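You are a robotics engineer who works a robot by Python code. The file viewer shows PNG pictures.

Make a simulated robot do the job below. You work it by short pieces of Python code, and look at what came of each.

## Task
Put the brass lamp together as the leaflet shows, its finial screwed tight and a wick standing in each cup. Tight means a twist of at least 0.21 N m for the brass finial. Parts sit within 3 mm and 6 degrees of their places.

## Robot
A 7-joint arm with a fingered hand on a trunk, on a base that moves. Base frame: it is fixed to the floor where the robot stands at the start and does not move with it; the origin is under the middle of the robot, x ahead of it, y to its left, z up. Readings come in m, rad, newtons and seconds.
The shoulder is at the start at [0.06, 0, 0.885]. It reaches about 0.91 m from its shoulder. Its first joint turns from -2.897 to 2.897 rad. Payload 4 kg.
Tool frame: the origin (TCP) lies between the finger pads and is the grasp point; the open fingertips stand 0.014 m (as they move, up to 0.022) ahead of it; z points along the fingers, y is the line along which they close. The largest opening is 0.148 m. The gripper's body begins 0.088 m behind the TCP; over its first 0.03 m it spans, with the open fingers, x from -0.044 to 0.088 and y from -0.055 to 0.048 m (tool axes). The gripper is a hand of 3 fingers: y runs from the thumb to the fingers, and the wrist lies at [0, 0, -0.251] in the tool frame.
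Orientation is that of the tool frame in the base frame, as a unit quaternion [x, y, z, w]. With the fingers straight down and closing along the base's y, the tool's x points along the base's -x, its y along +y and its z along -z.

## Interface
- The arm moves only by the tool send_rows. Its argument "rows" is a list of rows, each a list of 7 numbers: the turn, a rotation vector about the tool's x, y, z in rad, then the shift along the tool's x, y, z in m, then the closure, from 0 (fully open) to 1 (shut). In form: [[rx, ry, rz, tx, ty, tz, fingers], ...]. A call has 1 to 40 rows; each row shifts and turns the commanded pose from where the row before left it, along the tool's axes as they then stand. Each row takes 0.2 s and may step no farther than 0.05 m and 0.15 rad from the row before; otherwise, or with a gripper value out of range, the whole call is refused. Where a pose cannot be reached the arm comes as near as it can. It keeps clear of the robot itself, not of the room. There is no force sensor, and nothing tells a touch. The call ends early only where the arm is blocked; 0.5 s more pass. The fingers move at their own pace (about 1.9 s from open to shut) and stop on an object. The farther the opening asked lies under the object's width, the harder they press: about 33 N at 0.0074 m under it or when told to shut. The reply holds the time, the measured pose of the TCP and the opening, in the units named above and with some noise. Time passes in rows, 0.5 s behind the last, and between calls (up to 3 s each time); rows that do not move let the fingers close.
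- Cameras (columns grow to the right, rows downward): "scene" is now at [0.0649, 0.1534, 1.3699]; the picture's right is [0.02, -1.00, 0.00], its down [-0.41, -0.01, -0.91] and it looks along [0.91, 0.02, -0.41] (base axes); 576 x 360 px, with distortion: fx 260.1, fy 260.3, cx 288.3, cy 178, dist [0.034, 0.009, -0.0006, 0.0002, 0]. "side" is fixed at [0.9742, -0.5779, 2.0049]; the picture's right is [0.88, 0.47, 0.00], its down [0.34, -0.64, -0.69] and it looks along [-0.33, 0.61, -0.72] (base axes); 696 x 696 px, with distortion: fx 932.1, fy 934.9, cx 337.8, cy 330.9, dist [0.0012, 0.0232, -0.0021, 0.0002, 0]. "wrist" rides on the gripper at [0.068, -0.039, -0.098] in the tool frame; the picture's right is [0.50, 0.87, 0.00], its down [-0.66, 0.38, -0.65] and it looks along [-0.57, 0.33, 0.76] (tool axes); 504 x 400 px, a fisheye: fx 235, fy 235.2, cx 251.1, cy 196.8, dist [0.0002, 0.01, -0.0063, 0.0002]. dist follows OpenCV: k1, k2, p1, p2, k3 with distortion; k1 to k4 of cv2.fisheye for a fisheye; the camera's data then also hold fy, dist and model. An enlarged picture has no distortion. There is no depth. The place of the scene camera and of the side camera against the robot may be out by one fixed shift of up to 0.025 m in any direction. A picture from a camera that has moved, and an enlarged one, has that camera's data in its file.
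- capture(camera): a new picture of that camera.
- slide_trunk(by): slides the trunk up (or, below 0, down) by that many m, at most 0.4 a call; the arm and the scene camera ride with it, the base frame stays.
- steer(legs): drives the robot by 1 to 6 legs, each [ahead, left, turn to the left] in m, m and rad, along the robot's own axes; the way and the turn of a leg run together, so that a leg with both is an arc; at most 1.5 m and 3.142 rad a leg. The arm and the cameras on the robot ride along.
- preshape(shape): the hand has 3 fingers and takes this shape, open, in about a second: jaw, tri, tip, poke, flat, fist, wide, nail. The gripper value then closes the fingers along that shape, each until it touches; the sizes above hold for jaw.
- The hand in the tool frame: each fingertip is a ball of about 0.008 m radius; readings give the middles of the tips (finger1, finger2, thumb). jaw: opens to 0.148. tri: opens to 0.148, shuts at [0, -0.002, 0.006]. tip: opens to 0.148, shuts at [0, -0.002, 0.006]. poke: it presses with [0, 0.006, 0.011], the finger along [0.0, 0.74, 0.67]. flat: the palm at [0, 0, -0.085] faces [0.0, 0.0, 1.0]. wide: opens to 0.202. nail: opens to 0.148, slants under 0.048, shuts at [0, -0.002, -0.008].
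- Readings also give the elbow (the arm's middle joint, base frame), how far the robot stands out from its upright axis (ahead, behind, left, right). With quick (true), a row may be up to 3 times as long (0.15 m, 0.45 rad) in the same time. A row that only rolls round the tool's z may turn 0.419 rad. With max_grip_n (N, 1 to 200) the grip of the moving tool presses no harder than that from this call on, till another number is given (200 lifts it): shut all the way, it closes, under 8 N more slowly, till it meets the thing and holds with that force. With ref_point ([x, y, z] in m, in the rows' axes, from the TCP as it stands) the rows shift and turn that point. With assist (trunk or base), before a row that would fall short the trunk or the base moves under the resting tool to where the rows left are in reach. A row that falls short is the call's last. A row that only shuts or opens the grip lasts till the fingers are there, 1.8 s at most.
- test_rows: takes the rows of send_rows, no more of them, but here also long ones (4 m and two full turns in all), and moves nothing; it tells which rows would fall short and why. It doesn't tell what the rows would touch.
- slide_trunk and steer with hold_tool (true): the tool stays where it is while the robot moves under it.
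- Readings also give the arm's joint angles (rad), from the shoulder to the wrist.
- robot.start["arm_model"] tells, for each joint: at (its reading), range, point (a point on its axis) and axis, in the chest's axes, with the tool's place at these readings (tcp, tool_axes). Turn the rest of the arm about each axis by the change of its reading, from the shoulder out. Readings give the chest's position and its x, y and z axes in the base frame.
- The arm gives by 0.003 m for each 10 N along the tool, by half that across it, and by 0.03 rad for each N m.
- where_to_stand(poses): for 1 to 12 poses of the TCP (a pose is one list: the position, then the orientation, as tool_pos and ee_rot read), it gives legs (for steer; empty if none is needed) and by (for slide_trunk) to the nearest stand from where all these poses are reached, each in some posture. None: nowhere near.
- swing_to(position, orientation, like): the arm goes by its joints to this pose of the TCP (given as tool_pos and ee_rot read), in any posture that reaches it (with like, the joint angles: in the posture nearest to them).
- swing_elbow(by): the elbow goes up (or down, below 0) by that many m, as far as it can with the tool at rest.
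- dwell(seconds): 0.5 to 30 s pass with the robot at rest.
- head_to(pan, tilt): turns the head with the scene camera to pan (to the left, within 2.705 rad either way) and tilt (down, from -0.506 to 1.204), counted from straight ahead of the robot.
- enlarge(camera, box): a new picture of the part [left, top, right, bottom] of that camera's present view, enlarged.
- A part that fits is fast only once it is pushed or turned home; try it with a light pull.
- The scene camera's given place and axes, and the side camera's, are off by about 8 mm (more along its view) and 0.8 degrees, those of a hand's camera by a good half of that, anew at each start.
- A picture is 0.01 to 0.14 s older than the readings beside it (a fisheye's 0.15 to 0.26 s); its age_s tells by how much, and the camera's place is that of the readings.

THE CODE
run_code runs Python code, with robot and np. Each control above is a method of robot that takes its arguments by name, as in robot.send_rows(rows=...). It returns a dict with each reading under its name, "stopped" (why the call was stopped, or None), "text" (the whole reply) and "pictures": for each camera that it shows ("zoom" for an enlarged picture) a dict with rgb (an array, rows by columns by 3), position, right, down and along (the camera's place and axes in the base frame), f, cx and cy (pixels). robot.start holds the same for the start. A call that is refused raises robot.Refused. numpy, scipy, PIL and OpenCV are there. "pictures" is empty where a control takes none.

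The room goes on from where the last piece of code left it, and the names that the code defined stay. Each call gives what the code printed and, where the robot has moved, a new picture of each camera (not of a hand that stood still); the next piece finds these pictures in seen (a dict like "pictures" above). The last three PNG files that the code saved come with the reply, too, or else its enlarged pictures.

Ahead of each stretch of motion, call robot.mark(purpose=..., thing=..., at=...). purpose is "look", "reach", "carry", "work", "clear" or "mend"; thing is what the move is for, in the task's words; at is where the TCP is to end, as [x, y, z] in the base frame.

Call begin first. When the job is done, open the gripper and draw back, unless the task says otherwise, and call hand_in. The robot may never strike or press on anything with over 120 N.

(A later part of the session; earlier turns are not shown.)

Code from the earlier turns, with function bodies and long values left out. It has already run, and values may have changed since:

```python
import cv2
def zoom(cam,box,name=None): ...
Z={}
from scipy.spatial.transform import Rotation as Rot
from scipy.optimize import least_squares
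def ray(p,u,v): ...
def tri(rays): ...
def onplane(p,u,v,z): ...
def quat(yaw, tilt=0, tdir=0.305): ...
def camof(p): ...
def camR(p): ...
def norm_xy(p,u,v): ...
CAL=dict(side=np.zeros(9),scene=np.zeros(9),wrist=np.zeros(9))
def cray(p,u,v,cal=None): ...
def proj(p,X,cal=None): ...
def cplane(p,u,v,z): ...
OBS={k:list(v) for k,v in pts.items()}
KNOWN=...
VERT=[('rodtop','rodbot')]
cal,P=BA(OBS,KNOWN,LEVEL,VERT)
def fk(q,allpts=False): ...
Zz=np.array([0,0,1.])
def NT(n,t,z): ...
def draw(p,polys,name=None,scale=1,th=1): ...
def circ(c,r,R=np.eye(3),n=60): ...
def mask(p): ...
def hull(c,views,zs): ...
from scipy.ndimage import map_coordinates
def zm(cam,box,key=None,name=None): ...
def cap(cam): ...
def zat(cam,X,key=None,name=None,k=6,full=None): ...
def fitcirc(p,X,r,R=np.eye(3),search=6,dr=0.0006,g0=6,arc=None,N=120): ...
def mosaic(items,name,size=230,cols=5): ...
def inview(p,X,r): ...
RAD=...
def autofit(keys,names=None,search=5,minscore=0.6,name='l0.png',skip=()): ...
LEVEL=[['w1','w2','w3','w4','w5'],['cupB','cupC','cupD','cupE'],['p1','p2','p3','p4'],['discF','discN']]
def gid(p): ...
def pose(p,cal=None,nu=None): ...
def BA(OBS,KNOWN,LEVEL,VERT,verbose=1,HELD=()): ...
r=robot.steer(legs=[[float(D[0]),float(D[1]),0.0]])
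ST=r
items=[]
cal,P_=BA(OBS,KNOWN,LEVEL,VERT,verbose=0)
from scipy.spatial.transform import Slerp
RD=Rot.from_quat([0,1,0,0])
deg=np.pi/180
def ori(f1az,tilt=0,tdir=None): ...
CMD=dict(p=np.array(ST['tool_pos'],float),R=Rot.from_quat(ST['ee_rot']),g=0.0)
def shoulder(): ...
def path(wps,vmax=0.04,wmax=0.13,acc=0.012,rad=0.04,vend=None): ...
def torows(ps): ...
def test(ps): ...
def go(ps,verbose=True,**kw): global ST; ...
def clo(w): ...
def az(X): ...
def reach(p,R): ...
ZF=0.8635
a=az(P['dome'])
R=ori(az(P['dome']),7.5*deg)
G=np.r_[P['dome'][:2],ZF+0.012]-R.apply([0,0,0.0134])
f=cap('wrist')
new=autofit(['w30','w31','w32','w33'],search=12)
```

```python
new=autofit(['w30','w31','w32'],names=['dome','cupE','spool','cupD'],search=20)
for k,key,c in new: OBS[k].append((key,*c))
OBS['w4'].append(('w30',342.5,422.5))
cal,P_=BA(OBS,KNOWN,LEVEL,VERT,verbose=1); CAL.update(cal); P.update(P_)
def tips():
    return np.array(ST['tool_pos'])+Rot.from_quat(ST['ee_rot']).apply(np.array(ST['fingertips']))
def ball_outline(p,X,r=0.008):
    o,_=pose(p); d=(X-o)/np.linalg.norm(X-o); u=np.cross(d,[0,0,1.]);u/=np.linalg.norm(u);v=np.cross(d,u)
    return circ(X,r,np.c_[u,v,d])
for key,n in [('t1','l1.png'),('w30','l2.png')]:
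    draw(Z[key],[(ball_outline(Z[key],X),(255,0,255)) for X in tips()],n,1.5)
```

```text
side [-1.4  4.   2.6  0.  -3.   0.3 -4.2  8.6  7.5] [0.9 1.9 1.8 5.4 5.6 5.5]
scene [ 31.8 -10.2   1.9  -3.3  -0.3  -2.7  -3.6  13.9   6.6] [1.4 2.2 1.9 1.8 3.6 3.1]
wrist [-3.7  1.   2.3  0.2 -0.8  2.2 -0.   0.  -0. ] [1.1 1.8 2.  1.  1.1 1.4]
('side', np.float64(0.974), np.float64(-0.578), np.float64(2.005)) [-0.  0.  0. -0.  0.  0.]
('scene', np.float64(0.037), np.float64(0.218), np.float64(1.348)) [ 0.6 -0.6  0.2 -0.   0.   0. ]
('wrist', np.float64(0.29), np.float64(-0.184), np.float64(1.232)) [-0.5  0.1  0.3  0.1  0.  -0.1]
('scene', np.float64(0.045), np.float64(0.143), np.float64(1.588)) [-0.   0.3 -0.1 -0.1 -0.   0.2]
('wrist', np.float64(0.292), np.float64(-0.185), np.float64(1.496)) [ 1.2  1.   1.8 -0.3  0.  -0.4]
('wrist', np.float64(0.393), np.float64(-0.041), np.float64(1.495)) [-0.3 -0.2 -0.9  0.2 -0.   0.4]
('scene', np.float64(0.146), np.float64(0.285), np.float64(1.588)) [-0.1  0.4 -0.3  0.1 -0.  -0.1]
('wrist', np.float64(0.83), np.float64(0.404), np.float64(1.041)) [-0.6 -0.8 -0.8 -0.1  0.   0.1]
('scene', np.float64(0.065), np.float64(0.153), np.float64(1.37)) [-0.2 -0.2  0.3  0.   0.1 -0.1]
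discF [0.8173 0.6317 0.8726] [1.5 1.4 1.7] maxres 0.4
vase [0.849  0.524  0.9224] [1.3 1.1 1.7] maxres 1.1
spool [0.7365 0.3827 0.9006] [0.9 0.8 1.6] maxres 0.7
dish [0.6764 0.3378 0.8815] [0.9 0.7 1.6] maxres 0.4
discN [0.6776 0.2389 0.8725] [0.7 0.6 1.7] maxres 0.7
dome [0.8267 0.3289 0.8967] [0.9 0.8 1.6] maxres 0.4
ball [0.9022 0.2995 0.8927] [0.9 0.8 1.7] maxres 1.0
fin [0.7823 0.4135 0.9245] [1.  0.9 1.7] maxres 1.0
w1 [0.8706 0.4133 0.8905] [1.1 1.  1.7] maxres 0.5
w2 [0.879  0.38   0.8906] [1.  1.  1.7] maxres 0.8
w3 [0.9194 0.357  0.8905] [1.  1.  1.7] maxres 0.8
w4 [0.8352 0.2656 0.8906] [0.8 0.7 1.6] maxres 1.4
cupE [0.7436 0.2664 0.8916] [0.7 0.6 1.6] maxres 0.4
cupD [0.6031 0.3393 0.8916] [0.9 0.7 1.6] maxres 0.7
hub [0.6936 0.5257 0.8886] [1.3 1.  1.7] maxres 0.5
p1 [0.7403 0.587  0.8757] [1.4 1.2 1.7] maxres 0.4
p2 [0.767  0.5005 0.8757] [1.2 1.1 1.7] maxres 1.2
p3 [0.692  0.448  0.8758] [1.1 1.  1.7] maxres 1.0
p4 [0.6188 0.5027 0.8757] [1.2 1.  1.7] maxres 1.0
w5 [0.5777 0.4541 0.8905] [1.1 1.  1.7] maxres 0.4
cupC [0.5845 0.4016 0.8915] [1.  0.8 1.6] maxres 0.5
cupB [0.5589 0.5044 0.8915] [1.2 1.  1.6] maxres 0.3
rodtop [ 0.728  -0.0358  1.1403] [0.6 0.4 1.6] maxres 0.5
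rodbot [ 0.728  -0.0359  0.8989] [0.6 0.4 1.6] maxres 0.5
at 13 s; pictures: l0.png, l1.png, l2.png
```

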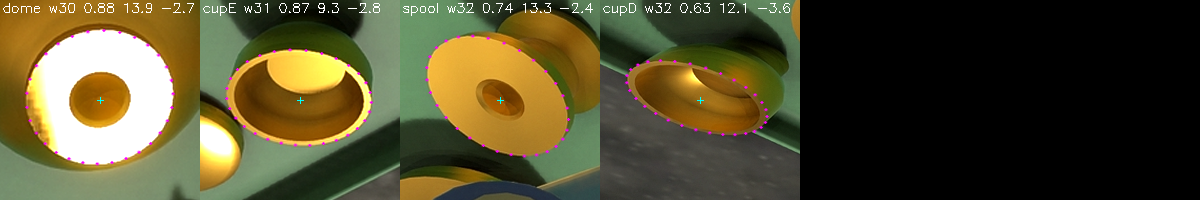

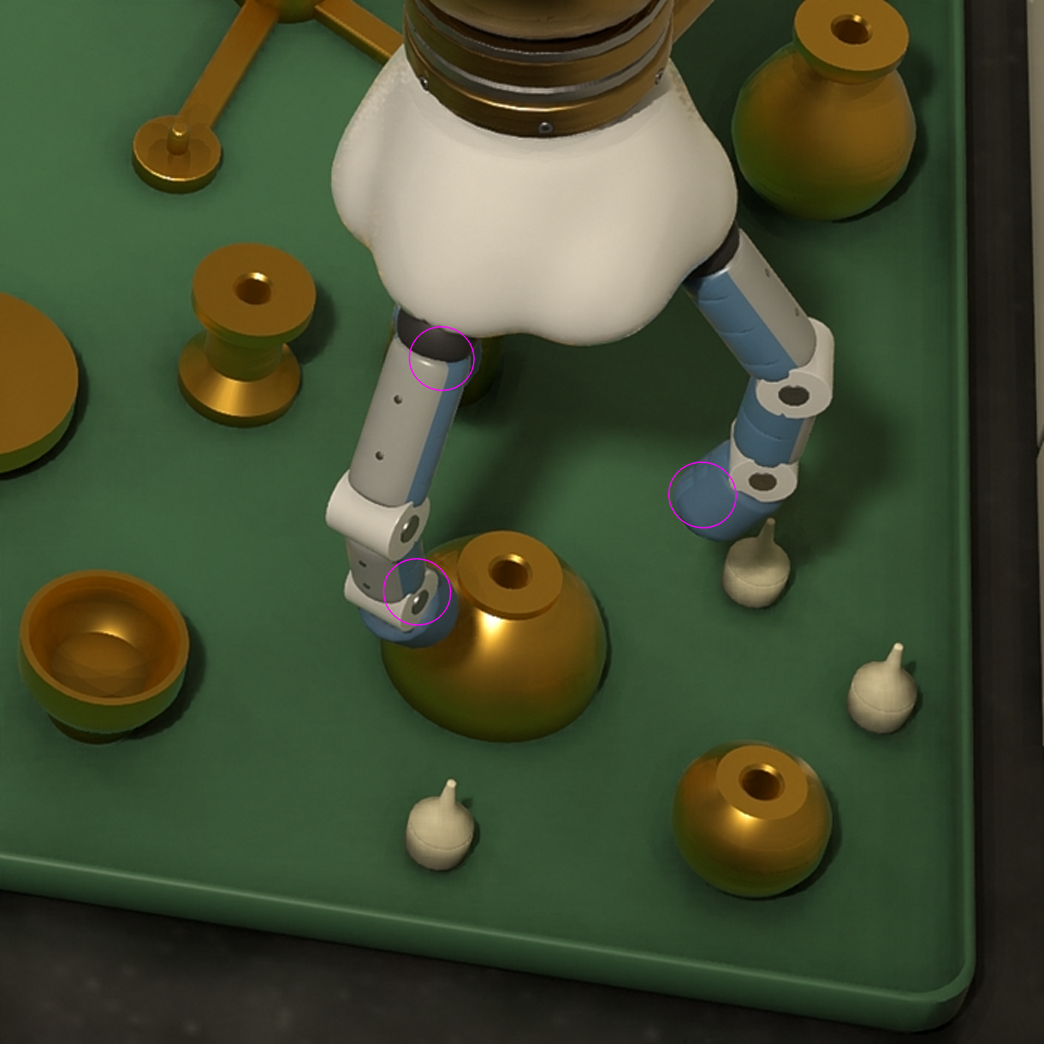

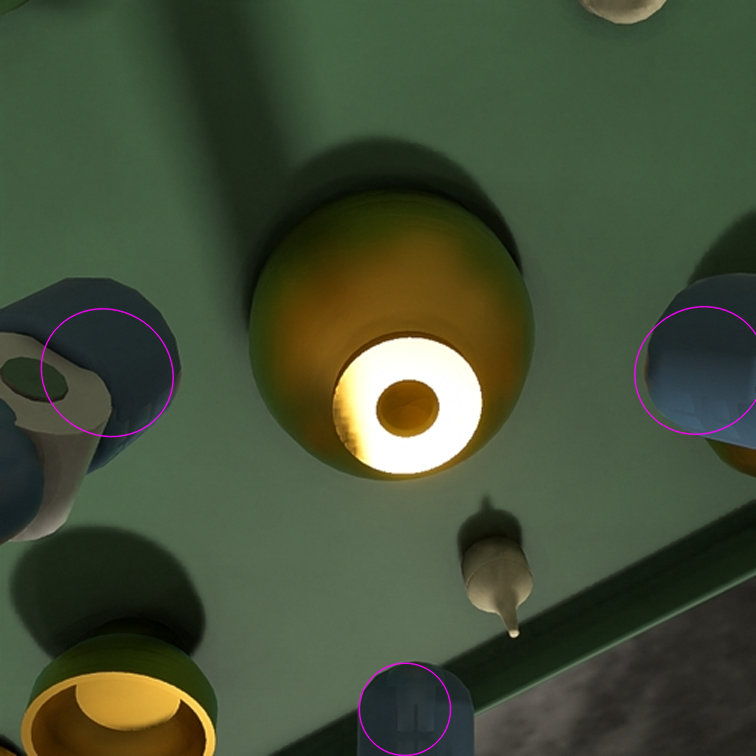

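```python
def edge_score(p,X,r,a0,a1,g0=6):
    a=np.linspace(a0,a1,60); E=proj(p,X+np.c_[r*np.cos(a),r*np.sin(a),0*a]); E2=proj(p,X+np.c_[(r+1e-4)*np.cos(a),(r+1e-4)*np.sin(a),0*a])
    T=np.gradient(E,axis=0);T/=np.linalg.norm(T,axis=1)[:,None];n=np.c_[T[:,1],-T[:,0]]
    if '_b' not in p: p['_b']=cv2.GaussianBlur(p['rgb'].astype(np.float32),(0,0),0.8)
    s=lambda U:np.stack([map_coordinates(p['_b'][...,c],[U[:,1],U[:,0]],order=1,mode='nearest') for c in range(3)],-1)
    g=np.linalg.norm(s(E+n*0.7)-s(E-n*0.7),axis=1); return (g/(g+g0)).mean()
def fit_rz(k,keys,rs,zs,half=1.3,c=None):
    c=P[k][:2] if c is None else c; S=np.zeros((len(rs),len(zs)))
    for key in keys:
        o,_=pose(Z[key]); a=np.arctan2(o[1]-c[1],o[0]-c[0])
        S+=np.array([[edge_score(Z[key],np.r_[c,z],r,a-half,a+half) for z in zs] for r in rs])
    S/=len(keys); from scipy.ndimage import maximum_filter
    m=(S==maximum_filter(S,5)); I=np.argwhere(m); I=I[np.argsort(-S[m])][:4]
    print(k,[(round(rs[i]*1e3,2),round(zs[j]*1e3,2),round(S[i,j],2)) for i,j in I])
fit_rz('dome',['c','s2','w30','w1'],np.arange(0.025,0.029,0.00025),np.arange(0.858,0.870,0.00025))
fit_rz('spool',['s1','s2','t1','w32'],np.arange(0.014,0.018,0.00025),np.arange(0.858,0.872,0.00025))
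fit_rz('discN',['b','w1','w10'],np.arange(0.022,0.026,0.00025),np.arange(0.860,0.875,0.00025))
fit_rz('discF',['a','s1'],np.arange(0.022,0.026,0.00025),np.arange(0.860,0.875,0.00025))
fit_rz('dish',['b','s2','s3'],np.arange(0.027,0.031,0.00025),np.arange(0.868,0.885,0.00025))
fit_rz('cupE',['b','s2'],np.arange(0.019,0.023,0.00025),np.arange(0.878,0.893,0.00025))
fit_rz('cupE',['b','s2'],np.arange(0.008,0.014,0.00025),np.arange(0.858,0.87,0.00025),half=0.9)
fit_rz('p3',['d','s1'],np.arange(0.010,0.014,0.00025),np.arange(0.858,0.875,0.00025),half=1.2)
```

```text
dome [(np.float64(27.5), np.float64(862.0), np.float64(0.7)), (np.float64(28.75), np.float64(870.0), np.float64(0.44)), (np.float64(25.5), np.float64(869.5), np.float64(0.36))]
spool [(np.float64(16.25), np.float64(867.75), np.float64(0.86)), (np.float64(16.0), np.float64(862.5), np.float64(0.77)), (np.float64(14.0), np.float64(872.0), np.float64(0.16))]
discN [(np.float64(23.75), np.float64(870.0), np.float64(0.87)), (np.float64(22.75), np.float64(861.75), np.float64(0.69)), (np.float64(24.5), np.float64(864.75), np.float64(0.68))]
discF [(np.float64(23.75), np.float64(870.25), np.float64(0.89)), (np.float64(22.5), np.float64(862.0), np.float64(0.68)), (np.float64(24.0), np.float64(864.75), np.float64(0.64))]
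dish [(np.float64(29.0), np.float64(881.5), np.float64(0.85)), (np.float64(28.75), np.float64(873.25), np.float64(0.76)), (np.float64(29.0), np.float64(868.0), np.float64(0.39))]
cupE [(np.float64(20.75), np.float64(891.25), np.float64(0.84)), (np.float64(19.0), np.float64(891.75), np.float64(0.79)), (np.float64(21.75), np.float64(893.0), np.float64(0.78)), (np.float64(19.5), np.float64(878.0), np.float64(0.59))]
cupE [(np.float64(11.25), np.float64(861.5), np.float64(0.67)), (np.float64(11.75), np.float64(862.25), np.float64(0.67)), (np.float64(9.25), np.float64(858.5), np.float64(0.64)), (np.float64(13.75), np.float64(869.5), np.float64(0.47))]
p3 [(np.float64(11.75), np.float64(867.75), np.float64(0.86)), (np.float64(12.0), np.float64(862.5), np.float64(0.78)), (np.float64(13.25), np.float64(875.0), np.float64(0.32)), (np.float64(10.0), np.float64(873.75), np.float64(0.3))]
at 13 s; pictures: none, as the robot has not moved
```

```python
ZF=0.8623
def sync():
    CMD['p']=np.array(ST['tool_pos'],float); CMD['R']=Rot.from_quat(ST['ee_rot'])
def grip(g,N=None,verbose=True):
    kw={} if N is None else dict(max_grip_n=N)
    return go([(CMD['p'].copy(),CMD['R'],g)],verbose,**kw)
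sync()
G=np.r_[P['dome'][:2],ZF+0.013]-R.apply([0,0,0.006])
go(path([(G,R,clo(0.069))],vmax=0.02,acc=0.008))
robot.mark(purpose="reach", thing="dome part of the lamp (step 2)", at=list(map(float,G)))
grip(1.0,25)
zat('side',P['dome']+[0,0,0.0],'t2','l1.png',k=6);zat('wrist',P['dome']-[0,0,0.01],'w34','l2.png',k=2.2);
```

```text
t 14.7 rows 5 pos [0.8273, 0.3283, 0.8817] err mm [ 1.3 -0.4  0.5] mrad [-1.3 -0.8 -3.8] w 0.0686 tips [[0.0371, 0.0222, 0.007], [-0.0372, 0.0219, 0.0062], [-0.0007, -0.0417, 0.0056]] q [-0.405, 1.419, -0.641, 0.456, 0.667, 1.225, 0.904] elbow [0.479, 0.2562, 1.1688] trunk [-0.583, 0.007]
t 15.4 rows 1 pos [0.8271, 0.3292, 0.8827] err mm [1.1 0.5 1.5] mrad [ 1.6  2.6 -3.6] w 0.0542 tips [[0.03, 0.0181, 0.0059], [-0.0319, 0.0186, 0.0057], [0.0, -0.0352, 0.007]] q [-0.405, 1.417, -0.639, 0.456, 0.668, 1.227, 0.904] elbow [0.4797, 0.2569, 1.1742] trunk [-0.583, 0.007]
at 15 s; pictures: scene, wrist, side, l1.png, l2.png
```

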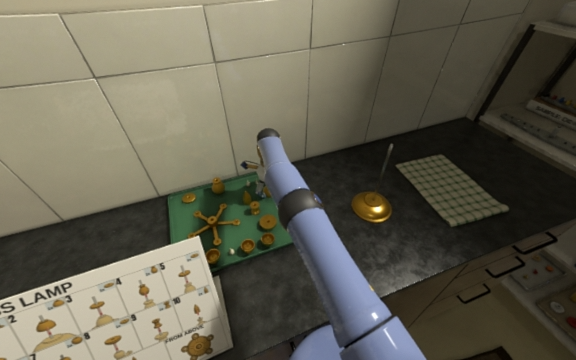

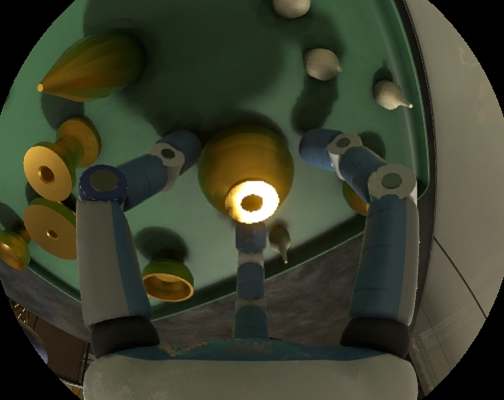

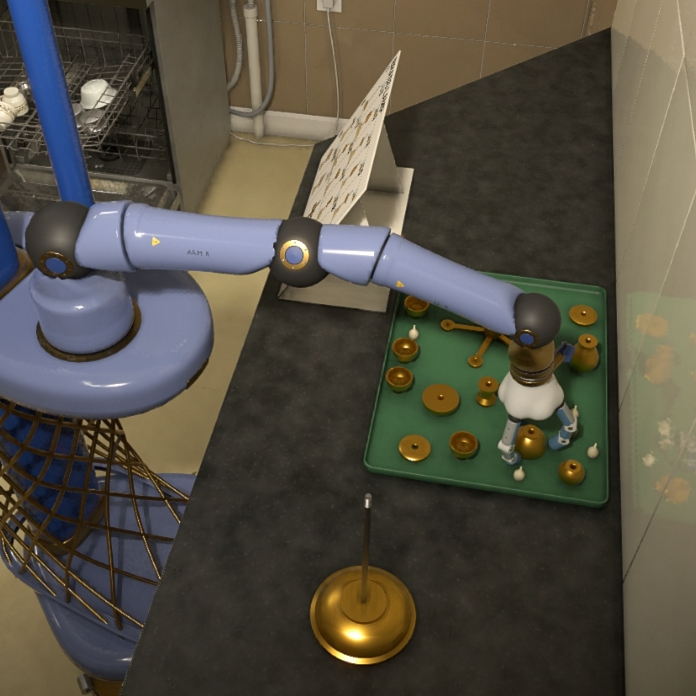

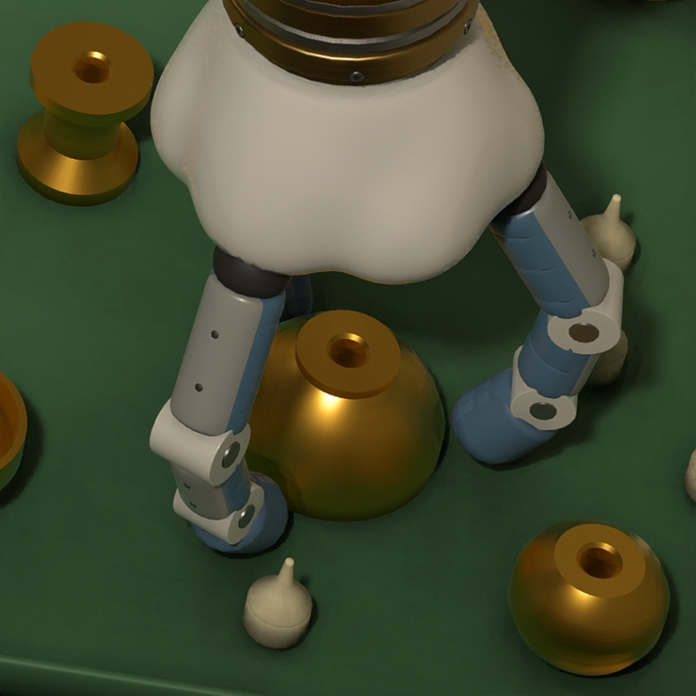

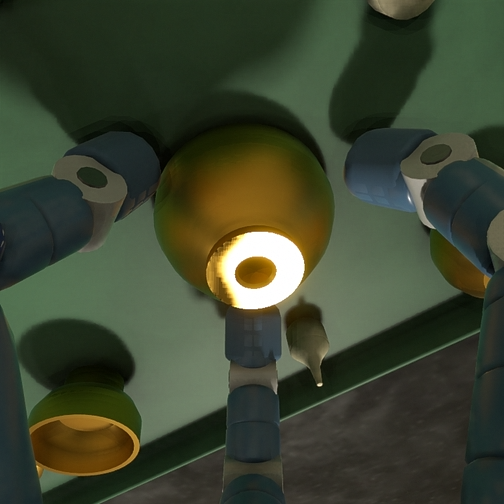

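```python
r=robot.capture(camera='wrist'); print(r['text'])
zat('side',P['dome']+[0,0,0.0],'t2','l1.png',k=6);zat('wrist',P['dome']-[0,0,0.01],'w34','l2.png',k=2.2);
```

```text
taken
at 15 s; pictures: l1.png, l2.png
```

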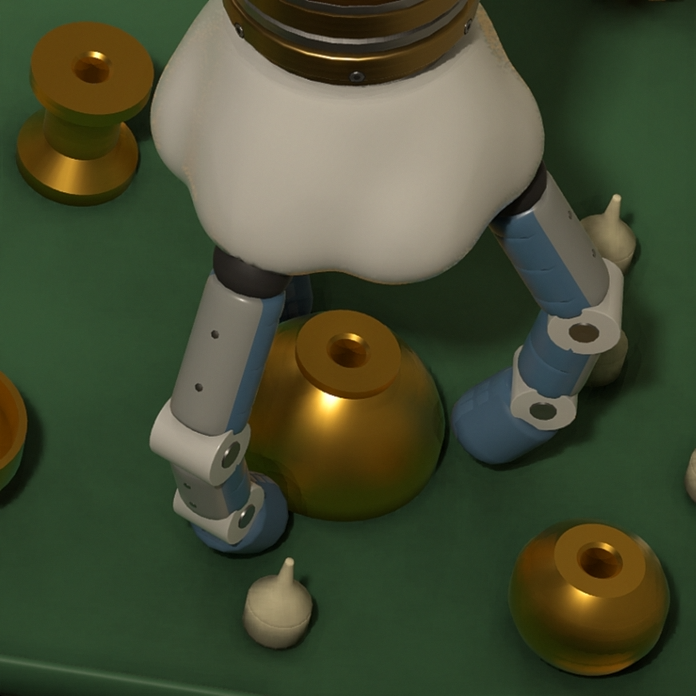

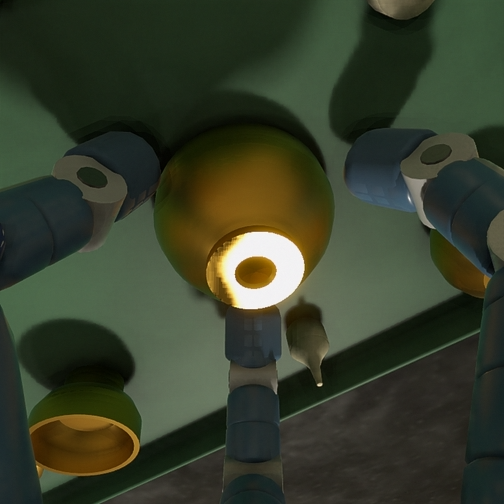

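```python
for key in ['w34']:
    pass
zat('wrist',P['spool'],'w35',k=3);zat('wrist',P['cupE'],'w36',k=3);zat('wrist',P['fin'],'w37','l2.png',k=4)
T_grasp=(np.array(ST['tool_pos']),Rot.from_quat(ST['ee_rot']))
robot.mark(purpose="carry", thing="dome part of the lamp (step 2)", at=[0.728,-0.036,1.07])
go([(CMD['p'].copy(),CMD['R'],1.0)]+path([(CMD['p']+[-0.004,-0.001,0.06],R,1.0)],vmax=0.02,acc=0.006))
zat('side',np.array(ST['tool_pos']),'t3','l0.png',k=5);zat('wrist',np.array(ST['tool_pos']),'w38','l1.png',k=2.2);
```

```text
t 17.3 rows 7 pos [0.8243, 0.3269, 0.9403] err mm [ 2.3 -0.8 -0.9] mrad [ 2.4  0.7 -3.5] w 0.0479 tips [[0.0241, 0.0135, 0.0054], [-0.0275, 0.0165, 0.0051], [-0.0002, -0.0292, 0.0044]] q [-0.424, 1.299, -0.641, 0.529, 0.644, 1.281, 0.887] elbow [0.4756, 0.2595, 1.2097] trunk [-0.583, 0.007]
at 17 s; pictures: scene, wrist, side, l2.png, l0.png, l1.png
```

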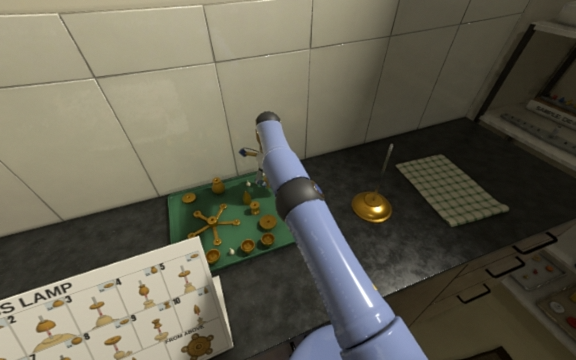

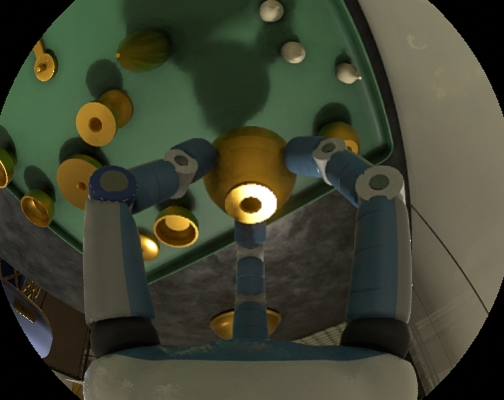

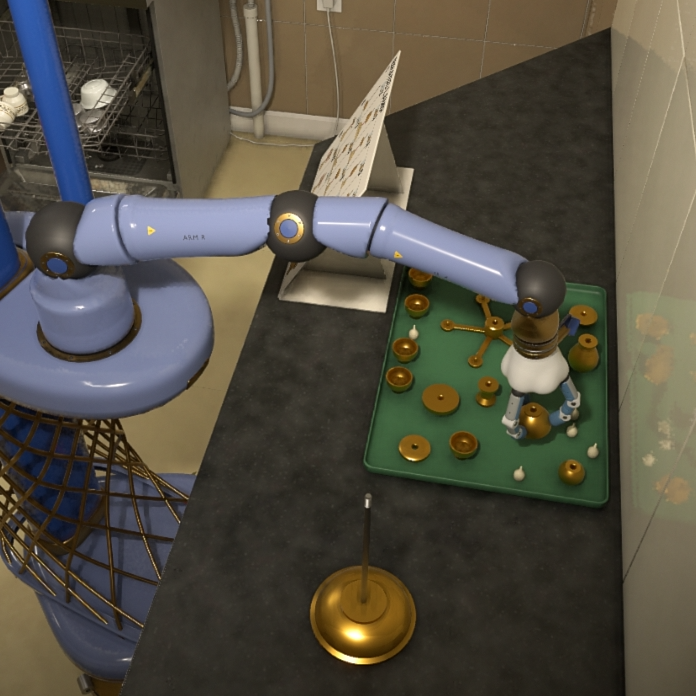

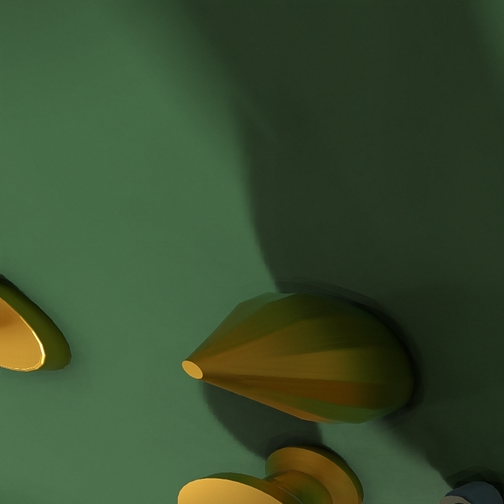

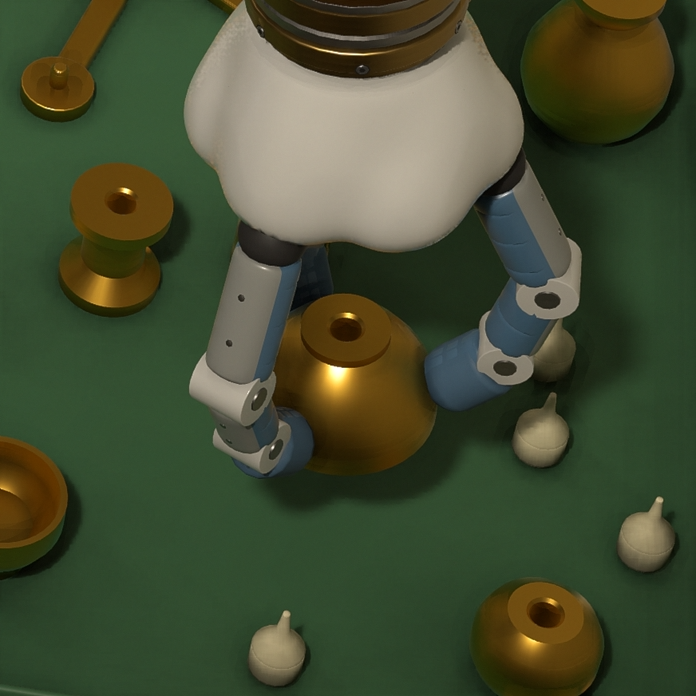

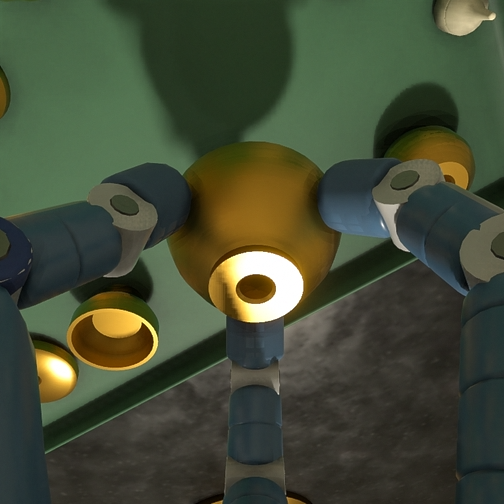

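```python
def frame(ax):
    ax=np.array(ax,float)/np.linalg.norm(ax); u=np.cross([0,1.,0],ax);u/=np.linalg.norm(u); return np.c_[u,np.cross(ax,u),ax]
def blur(p):
    if '_b' not in p: p['_b']=cv2.GaussianBlur(p['rgb'].astype(np.float32),(0,0),0.8)
    return p['_b']
def model_pts(p,X,ax,circles):
    "circles: (r,dz,half) half = visible half angle about the side that faces the camera (negative: the far side)"
    F=frame(ax);o,_=pose(p);d=F.T@(o-X);a0=np.arctan2(d[1],d[0]);out=[]
    for r,dz,half in circles:
        c=a0 if half>0 else a0+np.pi
        a=c+np.linspace(-abs(half),abs(half),int(abs(half)*22),endpoint=False); out.append(np.c_[r*np.cos(a),r*np.sin(a),dz+0*a,a])
    return np.vstack(out)
def fitpose(keys,circles,X,ax=(0,0,1),searches=(8,5,3,2),fixax=False,name=None,axprior=0.2,zprior=None):
    X=np.array(X,float);ax=np.array(ax,float);ax0=ax.copy();ps=[Z[k] if isinstance(k,str) else k for k in keys]
    for S in searches:
        D=[]
        for p in ps:
            M=model_pts(p,X,ax,circles[p['cam']] if isinstance(circles,dict) else circles);F=frame(ax);W=X+M[:,:3]@F.T
            E=proj(p,W);T=proj(p,W+1e-4*np.c_[-np.sin(M[:,3]),np.cos(M[:,3]),0*M[:,3]]@F.T)-E;T/=np.linalg.norm(T,axis=1)[:,None];n=np.c_[T[:,1],-T[:,0]]
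            s=np.arange(-S-0.5,S+0.51,0.25);U=E[:,None]+s[None,:,None]*n[:,None];b=blur(p)
            pr=np.stack([map_coordinates(b[...,c],[U[...,1],U[...,0]],order=1,mode='nearest') for c in range(3)],-1)
            g=np.linalg.norm(pr[:,4:]-pr[:,:-4],axis=-1);s2=s[2:-2];j=(g*np.exp(-0.5*(s2/S)**2)).argmax(1);gm=g[np.arange(len(j)),j]
            H,Wd=b.shape[:2];ok=(gm>3)&(j>0)&(j<len(s2)-1)&(E[:,0]>2)&(E[:,1]>2)&(E[:,0]<Wd-2)&(E[:,1]<H-2)
            D.append((p,M[ok,:3],(E+s2[j][:,None]*n)[ok],n[ok],np.sqrt(gm/(gm+8))[ok]))
        def res(x):
            a=ax if fixax else ax+np.r_[x[3:5],0];F=frame(a)
            r=[((proj(p,X+x[:3]+M@F.T)-Q)*n).sum(1)*w for p,M,Q,n,w in D if len(M)]
            r.append((a-ax0)[:2]/axprior+ (x[3:5] if fixax else 0))
            if zprior: r.append([(X[2]+x[2]-zprior[0])/zprior[1]])
            return np.concatenate(r)
        s=least_squares(res,np.zeros(5),x_scale=[1e-3]*3+[0.03]*2,loss='cauchy',f_scale=max(S/4,0.6))
        X=X+s.x[:3]
        if not fixax: ax=ax+np.r_[s.x[3:5],0];ax/=np.linalg.norm(ax)
    if name:
        it=[]
        for p in ps:
            M=model_pts(p,X,ax,circles[p['cam']] if isinstance(circles,dict) else circles);E=proj(p,X+M[:,:3]@frame(ax).T);it.append((p,(E.max(0)+E.min(0))/2,np.repeat(E,2,0),p['cam']))
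        mosaic(it,name,size=400,cols=len(it))
    return X,ax,np.median(np.abs(s.fun))
def tool(): return np.array(ST['tool_pos'],float),Rot.from_quat(ST['ee_rot'])
MOD=dict(dome=[(0.013,0,np.pi),(0.0275,-0.0346,0.8)])
Xa,axa,e=fitpose(['c','w30'],MOD['dome'],P['dome']); print('on tray',Xa.round(4),axa.round(3),e)
X0,_=tri([cray(Z['t3'],346,327),cray(Z['w38'],255.5,287)]);print(X0,_)
X,ax,e=fitpose(['t3','w38'],MOD['dome'],X0,name='l0.png',searches=(12,8,5,3,2));print(X.round(4),ax.round(3),e)
tp,tR=tool();print('in hand',tR.inv().apply(X-tp).round(4),tR.inv().apply(ax).round(3),'at grasp',T_grasp[1].inv().apply(P['dome']-T_grasp[0]).round(4),T_grasp[1].inv().apply([0,0,1]).round(3))
```

```text
on tray [0.8269 0.329  0.8966] [-0.001  0.004  1.   ] 0.2293374066642127
[0.82291384 0.32518032 0.9507136 ] [np.float64(0.00015206590375846154), np.float64(0.00015206590375836605)]
[0.8229 0.3249 0.9511] [-0.101 -0.023  0.995] 0.2187265454022925
in hand [-0.0012  0.0011 -0.011 ] [ 0.027  0.007 -1.   ] at grasp [ 0.0011  0.0008 -0.0139] [ 0.112  0.062 -0.992]
at 17 s; pictures: l0.png
```

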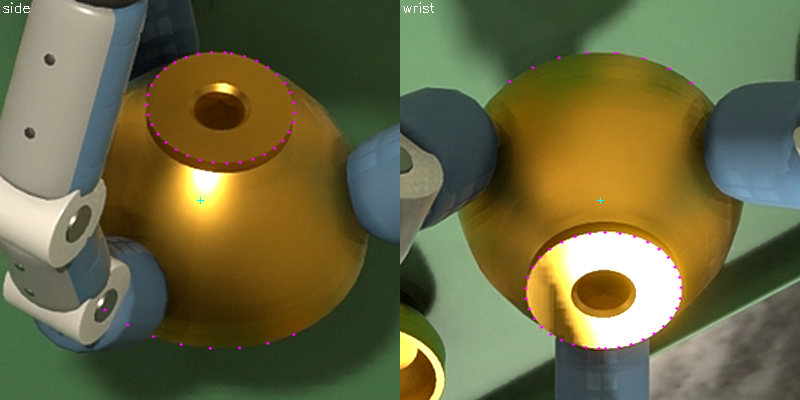

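```python
HAND={}
def sethand(X,ax):
    tp,tR=tool(); HAND.update(h=tR.inv().apply(X-tp),a=tR.inv().apply(ax)); print('in hand',HAND['h'].round(4),HAND['a'].round(3))
def held(): tp,tR=tool(); return tp+tR.apply(HAND['h']),tR.apply(HAND['a'])
def upright(R):
    v=R.apply(HAND['a']); c=np.cross(v,Zz); s=np.linalg.norm(c)
    return Rot.from_rotvec(c/max(s,1e-9)*np.arctan2(s,v[2]))*R
def place(X,R): R=upright(R); return np.array(X)-R.apply(HAND['h']),R
sethand(X,ax)
HT=dict(dome=0.0345,disc=0.0102,vase=0.060,hub=0.0263,ball=0.0304,dish=0.0192,spool=0.0383,fin=0.0622,cup=0.0293,wick=0.0282)
sync()
p1,R1=place(P['rodtop']+[0,0,HT['dome']+0.012],ori(-5*deg))
ps=path([(np.array([0.78,0.24,1.10]),R,1.0),(np.array([0.735,0.06,p1[2]+0.004]),R1,1.0),(p1,R1,1.0)],vmax=0.035,acc=0.007,rad=0.06)
print(reach(p1,R1),max(reach(a,b) for a,b,_ in ps)); r=test(ps)
if 'every row' in r['text']:
    go(ps)
    X,ax=held()
    zat('side',X-[0,0,0.02],'t4','l0.png',k=6);zat('wrist',X-[0,0,0.015],'w39','l1.png',k=2.2);zat('scene',X-[0,0,0.02],'s30','l2.png')
```

```text
in hand [-0.0012  0.0011 -0.011 ] [ 0.027  0.007 -1.   ]
0.6513548611356609 0.6549308058907595
every row is in reach
fingertips at the last pose, as now bent (base frame): [[0.756, -0.035, 1.173], [0.709, -0.059, 1.172], [0.716, -0.007, 1.172]]
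t 21.6 rows 19 pos [0.7276, -0.0329, 1.1763] err mm [-1.3  1.3  0.4] mrad [-0.9 -0.2 -0.7] w 0.0473 tips [[0.0258, 0.0156, 0.0051], [-0.0268, 0.0164, 0.0053], [-0.0002, -0.0292, 0.0044]] q [0.066, 0.895, -0.791, 0.625, 0.616, 1.737, 0.634] elbow [0.4367, 0.097, 1.3396] trunk [-0.583, 0.007]
at 22 s; pictures: scene, wrist, side, l0.png, l1.png, l2.png
```

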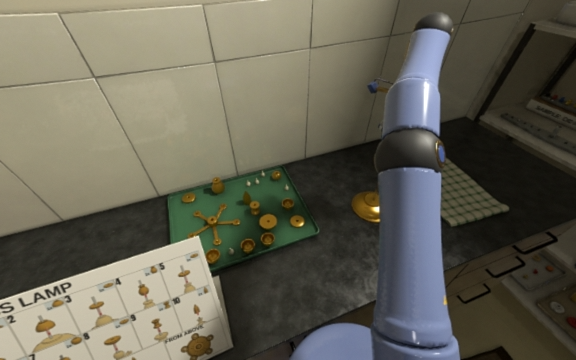

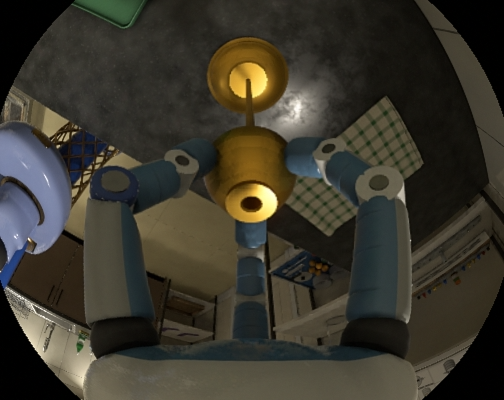

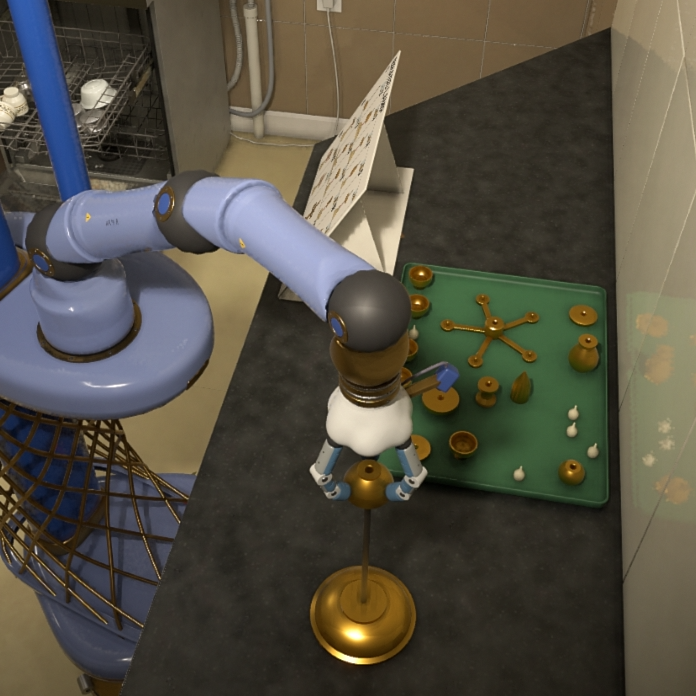

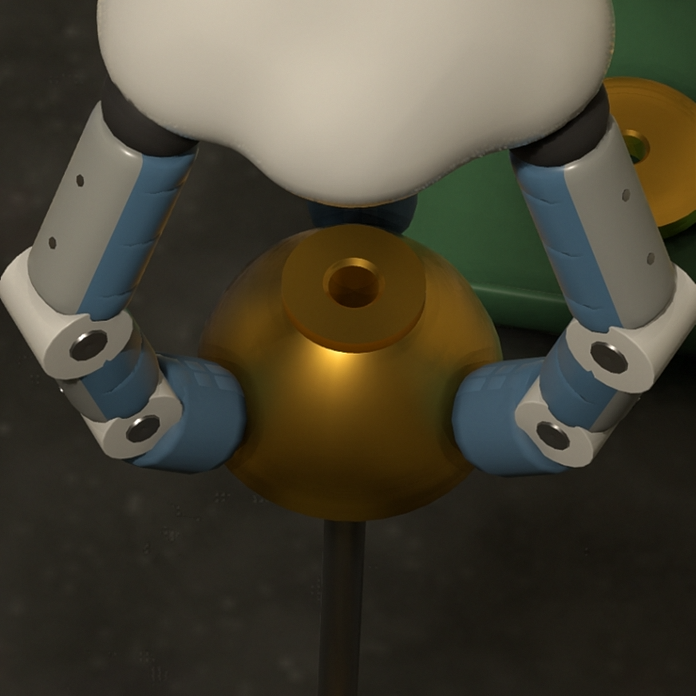

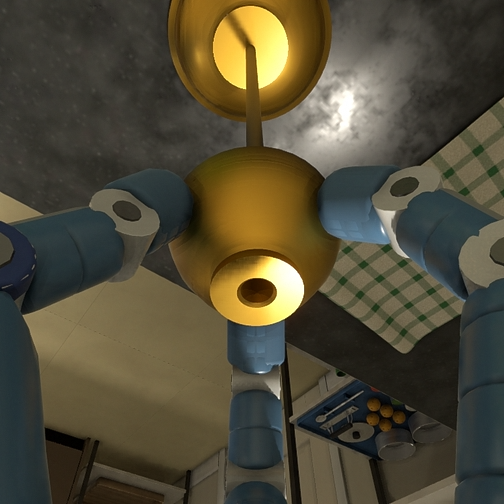

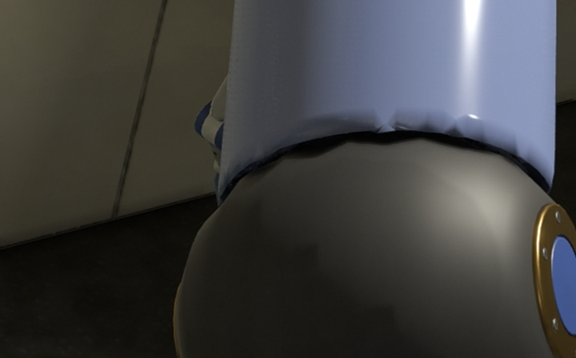

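```python
def rodline(p,z0,z1,c=None,r=0.004,S=0.004):
    "sideways offset (m) of the rod at z0 and z1 as this picture shows it; and the sideways direction"
    c=P['rodtop'][:2] if c is None else c; o,_=pose(p); d=c-o[:2]; dist=np.linalg.norm(d); d/=dist; l=np.array([-d[1],d[0],0])
    zs=np.linspace(z0,z1,40); s=np.arange(-S-r-0.001,S+r+0.001,0.00005); re=r*dist/np.sqrt(dist**2-r*r)
    X=np.c_[np.tile(c,(40,1)),zs][:,None]+s[None,:,None]*l; U=proj(p,X.reshape(-1,3)).reshape(40,-1,2); b=blur(p)
    pr=np.stack([map_coordinates(b[...,k],[U[...,1],U[...,0]],order=1,mode='nearest') for k in range(3)],-1)
    dp=np.linalg.norm(np.gradient(U,axis=1),axis=-1); g=np.linalg.norm(np.gradient(pr,axis=1),axis=-1)/dp; g=g/(g+5)
    best=(0,0,0);w=np.linspace(0,1,40);i=np.arange(40)
    for a in np.arange(-S,S,0.00005):
        for b_ in np.arange(a-0.0015,a+0.0015,0.0001):
            off=a*(1-w)+b_*w; j1=np.clip(np.round((off-re-s[0])/0.00005).astype(int),0,len(s)-1); j2=np.clip(np.round((off+re-s[0])/0.00005).astype(int),0,len(s)-1)
            v=(g[i,j1]+g[i,j2]).mean()/2
            if v>best[0]: best=(v,a,b_)
    return best,l
def shifted(p,d):
    q=dict(p); q['position']=np.array(p['position'])+d; return q
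Xh,axh=held()
X,ax,e=fitpose(['t4','w39'],MOD['dome'],Xh,axh,searches=(12,8,5,3,2));print('raw',X.round(4),ax.round(3),e,'pred',Xh.round(4))
print(rodline(Z['t4'],1.07,1.115)); print(rodline(Z['w39'],0.93,1.10))
c,rr,s,E=fitcirc(Z['w39'],P['rodbot'],0.0299,search=6,dr=0);print(c-proj(Z['w39'],P['rodbot']),s)
(b,l)=rodline(Z['w39'],0.93,1.10); off=b[2]+(b[2]-b[1])*(1.15-1.10)/0.17
q=shifted(Z['w39'],-l*off)
X,ax,e=fitpose(['t4',q],MOD['dome'],X,ax,searches=(5,3,2),name='l0.png');print('rel',X.round(4),ax.round(3),e)
print('bore mouth - rod top',((X-ax*HT['dome']-P['rodtop'])*1e3).round(1))
```

```text
raw [ 0.7274 -0.0351  1.1871] [ 0.042 -0.055  0.998] 0.41305449730961763 pred [ 0.7267 -0.0345  1.1873]
((np.float64(0.5051805409915415), np.float64(-0.00015000000000002338), np.float64(-5.000000000002268e-05)), array([-0.91074859, -0.41296127,  0.        ]))
((np.float64(0.7875832005732134), np.float64(-0.0002500000000000228), np.float64(-5.000000000002203e-05)), array([ 0.84154677, -0.54018426,  0.        ]))
[-0.3 -0.7] 0.8825439846723121
rel [ 0.7274 -0.0351  1.1871] [ 0.044 -0.056  0.997] 0.4148764965136283
bore mouth - rod top [-2.1  2.6 12.3]
at 22 s; pictures: l0.png
```

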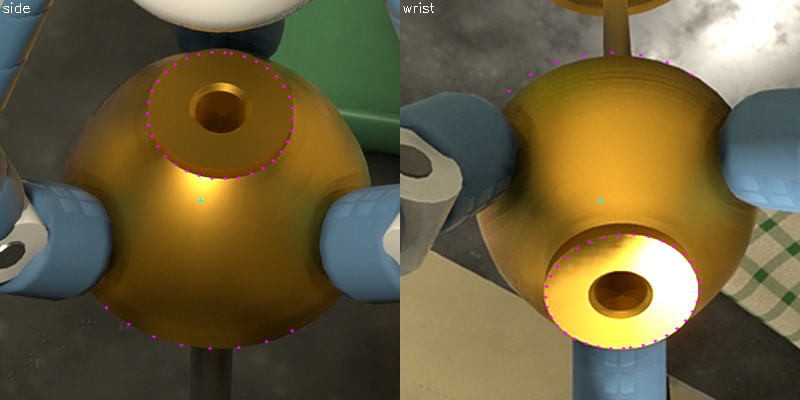

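```python
def grads(p,sig):
    k='_g%.1f'%sig
    if k not in p:
        b=cv2.GaussianBlur(p['rgb'].astype(np.float32),(0,0),sig)
        p[k]=np.concatenate([cv2.Sobel(b,cv2.CV_32F,1,0,ksize=3)/8,cv2.Sobel(b,cv2.CV_32F,0,1,ksize=3)/8],-1)*sig
    return p[k]
def samp(G,U):
    H,W=G.shape[:2];x=np.clip(U[...,0],0,W-1.001);y=np.clip(U[...,1],0,H-1.001);i=x.astype(int);j=y.astype(int);a=(x-i)[...,None];b=(y-j)[...,None]
    v=(G[j,i]*(1-a)+G[j,i+1]*a)*(1-b)+(G[j+1,i]*(1-a)+G[j+1,i+1]*a)*b
    return v*((U[...,0]>0)&(U[...,0]<W-1)&(U[...,1]>0)&(U[...,1]<H-1))[...,None]
def mpts(p,X,ax,mod):
    "mod: dict(c=circles, prof=[list of (r,dz) runs]); gives local points and their circle tangents"
    F=frame(ax);o,_=pose(p);d=F.T@(o-X);a0=np.arctan2(d[1],d[0]);D=np.hypot(d[0],d[1]);out=[]
    for r,dz,half in mod['c']:
        c=a0 if half>0 else a0+np.pi; n=max(int(abs(half)*(8+r*600)),6)
        a=c+(np.arange(n)+.5)/n*2*abs(half)-abs(half); out.append(np.c_[r+0*a,dz+0*a,a])
    for run in mod.get('prof',[]):
        run=np.array(run); z=np.linspace(run[0,1],run[-1,1],int(abs(run[0,1]-run[-1,1])/0.0008)+2); k=np.argsort(run[:,1])
        f=lambda z:np.interp(z,run[k,1],run[k,0]); r=f(z); rp=np.gradient(r,z); c=(r-rp*(z-d[2]))/D; ok=np.abs(c)<1
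        for sg in (1,-1): out.append(np.c_[r,z,a0+sg*np.arccos(np.clip(c,-1,1))][ok])
    M=np.vstack(out); return np.c_[M[:,0]*np.cos(M[:,2]),M[:,0]*np.sin(M[:,2]),M[:,1]],np.c_[-np.sin(M[:,2]),np.cos(M[:,2]),0*M[:,2]]
def pproj(p,W):
    o,R=pose(p);c=(W-o)@R;return c[...,:2]/c[...,2:]*p['f']+[p['cx'],p['cy']]
def fitp(keys,mod,X,ax=(0,0,1),sp=0.0015,sa=0.04,name=None,g0=4,tries=4,sz=None):
    ps=[Z[k] if isinstance(k,str) else k for k in keys]; rng=np.random.default_rng(0); res=[]
    X=np.array(X,float);ax=np.array(ax,float)/np.linalg.norm(ax); sd0=np.array([sp,sp,sp if sz is None else sz,sa,sa])+1e-9
    def score(C,Ms,sig):
        A=np.c_[C[:,3:5],np.sqrt(1-(C[:,3:5]**2).sum(1))];u=np.cross([0,1.,0],A);u/=np.linalg.norm(u,axis=1)[:,None];F=np.stack([u,np.cross(A,u),A],-1);tot=0
        for p,(M,T) in zip(ps,Ms):
            W=C[:,None,:3]+np.einsum('cij,mj->cmi',F,M);E=pproj(p,W);t=pproj(p,W+1e-4*np.einsum('cij,mj->cmi',F,T))-E;t/=np.linalg.norm(t,axis=-1,keepdims=True)
            G=samp(grads(p,sig),E);g=np.linalg.norm(G[...,:3]*t[...,1:]-G[...,3:]*t[...,:1],axis=-1);tot=tot+(g/(g+g0)).mean(1)
        return tot/len(ps)
    for tr in range(tries):
        m=np.r_[X,ax[:2]]+(rng.normal(size=5)*sd0*0.5 if tr else 0);Cov=np.diag(sd0**2)
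        for it in range(16):
            a=np.r_[m[3:5],np.sqrt(1-(m[3:5]**2).sum())];Ms=[mpts(p,m[:3],a,mod) for p in ps];sig=2.0 if it<4 else (1.3 if it<8 else 0.9)
            C=m+rng.normal(size=(300,5))@np.linalg.cholesky(Cov+np.diag((sd0*0.004)**2)).T;v=score(C,Ms,sig);E=C[np.argsort(-v)[:24]];Cov=(E-m).T@(E-m)/24;m=E.mean(0)
        res.append((score(m[None],Ms,0.9)[0],m))
    res.sort(key=lambda r:-r[0]);v,m=res[0];X=m[:3];ax=np.r_[m[3:5],np.sqrt(1-(m[3:5]**2).sum())]
    if name:
        it=[]
        for p in ps:
            M,_=mpts(p,X,ax,mod);E=pproj(p,X+M@frame(ax).T);it.append((p,(E.max(0)+E.min(0))/2,np.repeat(E,3,0),p['cam']))
        mosaic(it,name,size=440,cols=len(it))
    print('fit',X.round(4),ax.round(3),[round(float(r[0]),3) for r in res])
    return X,ax
def getprof(k,keys,knots,r0,c=None):
    "radii at the given depths under the top, from the outline on the tray"
    X=P[k] if c is None else c; r=np.array(r0,float); knots=np.array(knots)
    def sc(r,sig):
        t=0
        for key in keys:
            p=Z[key];M,T=mpts(p,X,Zz,dict(c=[],prof=[np.c_[r,knots]]));W=X+M@frame(Zz).T;E=pproj(p,W);tt=pproj(p,W+1e-4*T@frame(Zz).T)-E;tt/=np.linalg.norm(tt,axis=-1,keepdims=True)
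            G=samp(grads(p,sig),E);g=np.linalg.norm(G[...,:3]*tt[...,1:]-G[...,3:]*tt[...,:1],axis=-1);t+=(g/(g+6)).mean() if len(g) else 0
        return t/len(keys)
    from scipy.optimize import minimize
    for sig in (3.0,1.5,0.9):
        r=minimize(lambda x:-sc(x*1e-3,sig),r*1e3,method='Powell',bounds=[(a*1e3-1.2,a*1e3+1.2) for a in r],options=dict(xtol=0.02,ftol=1e-4)).x*1e-3
    print(k,(r*1e3).round(1),round(sc(r,0.9),2)); return np.c_[r,knots]
BORE=[(0.0055,0,np.pi),(0.0045,-0.001,-1.8)]
pr=getprof('dome',['c','s2','w1','w30','s20'],[-0.006,-0.012,-0.018,-0.024,-0.029,-0.0344],[0.0165,0.021,0.0245,0.0262,0.027,0.0275])
MOD=dict(dome=dict(c=BORE+[(0.013,0,np.pi),(0.0275,-0.0346,0.8)],prof=[pr]))
fitp(['c','w30'],MOD['dome'],P['dome'],name='l1.png')
X,ax=fitp(['t4',q],MOD['dome'],Xh,axh,name='l0.png')
print('bore mouth - rod top',((X-ax*HT['dome']-P['rodtop'])*1e3).round(1))
```

```text
dome [17.1 21.6 25.  27.6 28.  27.8] 0.6
fit [0.8268 0.329  0.8967] [-0.003  0.003  1.   ] [0.765, 0.765, 0.765, 0.765]
fit [ 0.7271 -0.0343  1.188 ] [-0.004  0.003  1.   ] [0.632, 0.632, 0.632, 0.632]
bore mouth - rod top [-0.7  1.4 13.1]
at 22 s; pictures: l1.png, l0.png
```

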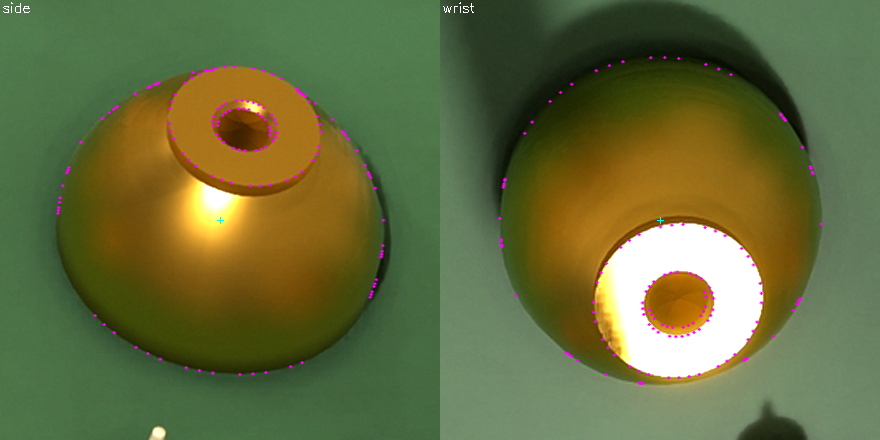

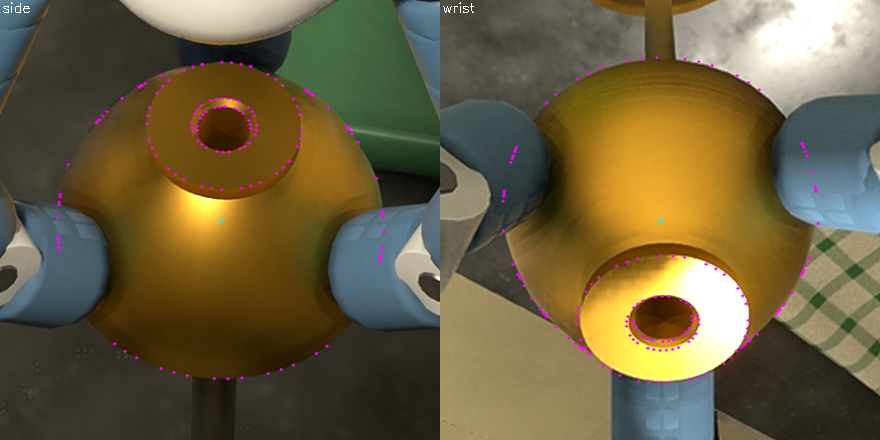

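```python
d=P['rodtop']-(X-ax*HT['dome']); sethand(X,ax)
p0=CMD['p'].copy();R1=CMD['R']
go(path([(p0+[d[0],d[1],d[2]+0.006],R1,1.0),(p0+[d[0],d[1],d[2]-0.008],R1,1.0,0.004)],vmax=0.006,acc=0.004,rad=0.002))
Xh,axh=held()
zat('side',Xh-[0,0,0.02],'t4',k=6);zat('wrist',Xh-[0,0,0.015],'w39',k=2.2)
print(rodline(Z['t4'],1.06,1.10)); print(rodline(Z['w39'],0.93,1.08))
X,ax=fitp(['t4','w39'],MOD['dome'],Xh,axh,name='l0.png');print('pred',Xh.round(4))
print('bore mouth - rod top',((X-ax*HT['dome']-P['rodtop'])*1e3).round(1))
```

```text
in hand [-0.0007  0.0012 -0.0117] [ 0.024  0.004 -1.   ]
t 23.2 rows 6 pos [0.7276, -0.0337, 1.1565] err mm [-2.   1.9  1.8] mrad [-2.9 -0.7 -0.8] w 0.0473 tips [[0.0258, 0.0156, 0.0051], [-0.0268, 0.0164, 0.0053], [-0.0002, -0.0292, 0.0044]] q [0.03, 0.881, -0.792, 0.737, 0.602, 1.656, 0.606] elbow [0.4399, 0.1084, 1.3425] trunk [-0.583, 0.007]
((np.float64(0.4202718874274626), np.float64(-5.0000000000023984e-05), np.float64(-0.00015000000000002338)), array([-0.91074859, -0.41296127,  0.        ]))
((np.float64(0.7764406276627916), np.float64(-0.0008000000000000194), np.float64(-0.0011000000000000215)), array([ 0.84150406, -0.54025079,  0.        ]))
fit [ 0.7271 -0.0359  1.1673] [-0. -0.  1.] [0.574, 0.574, 0.574, 0.574]
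pred [ 0.7271 -0.0351  1.1682]
bore mouth - rod top [-0.9 -0.1 -7.5]
at 23 s; pictures: scene, wrist, side, l0.png
```

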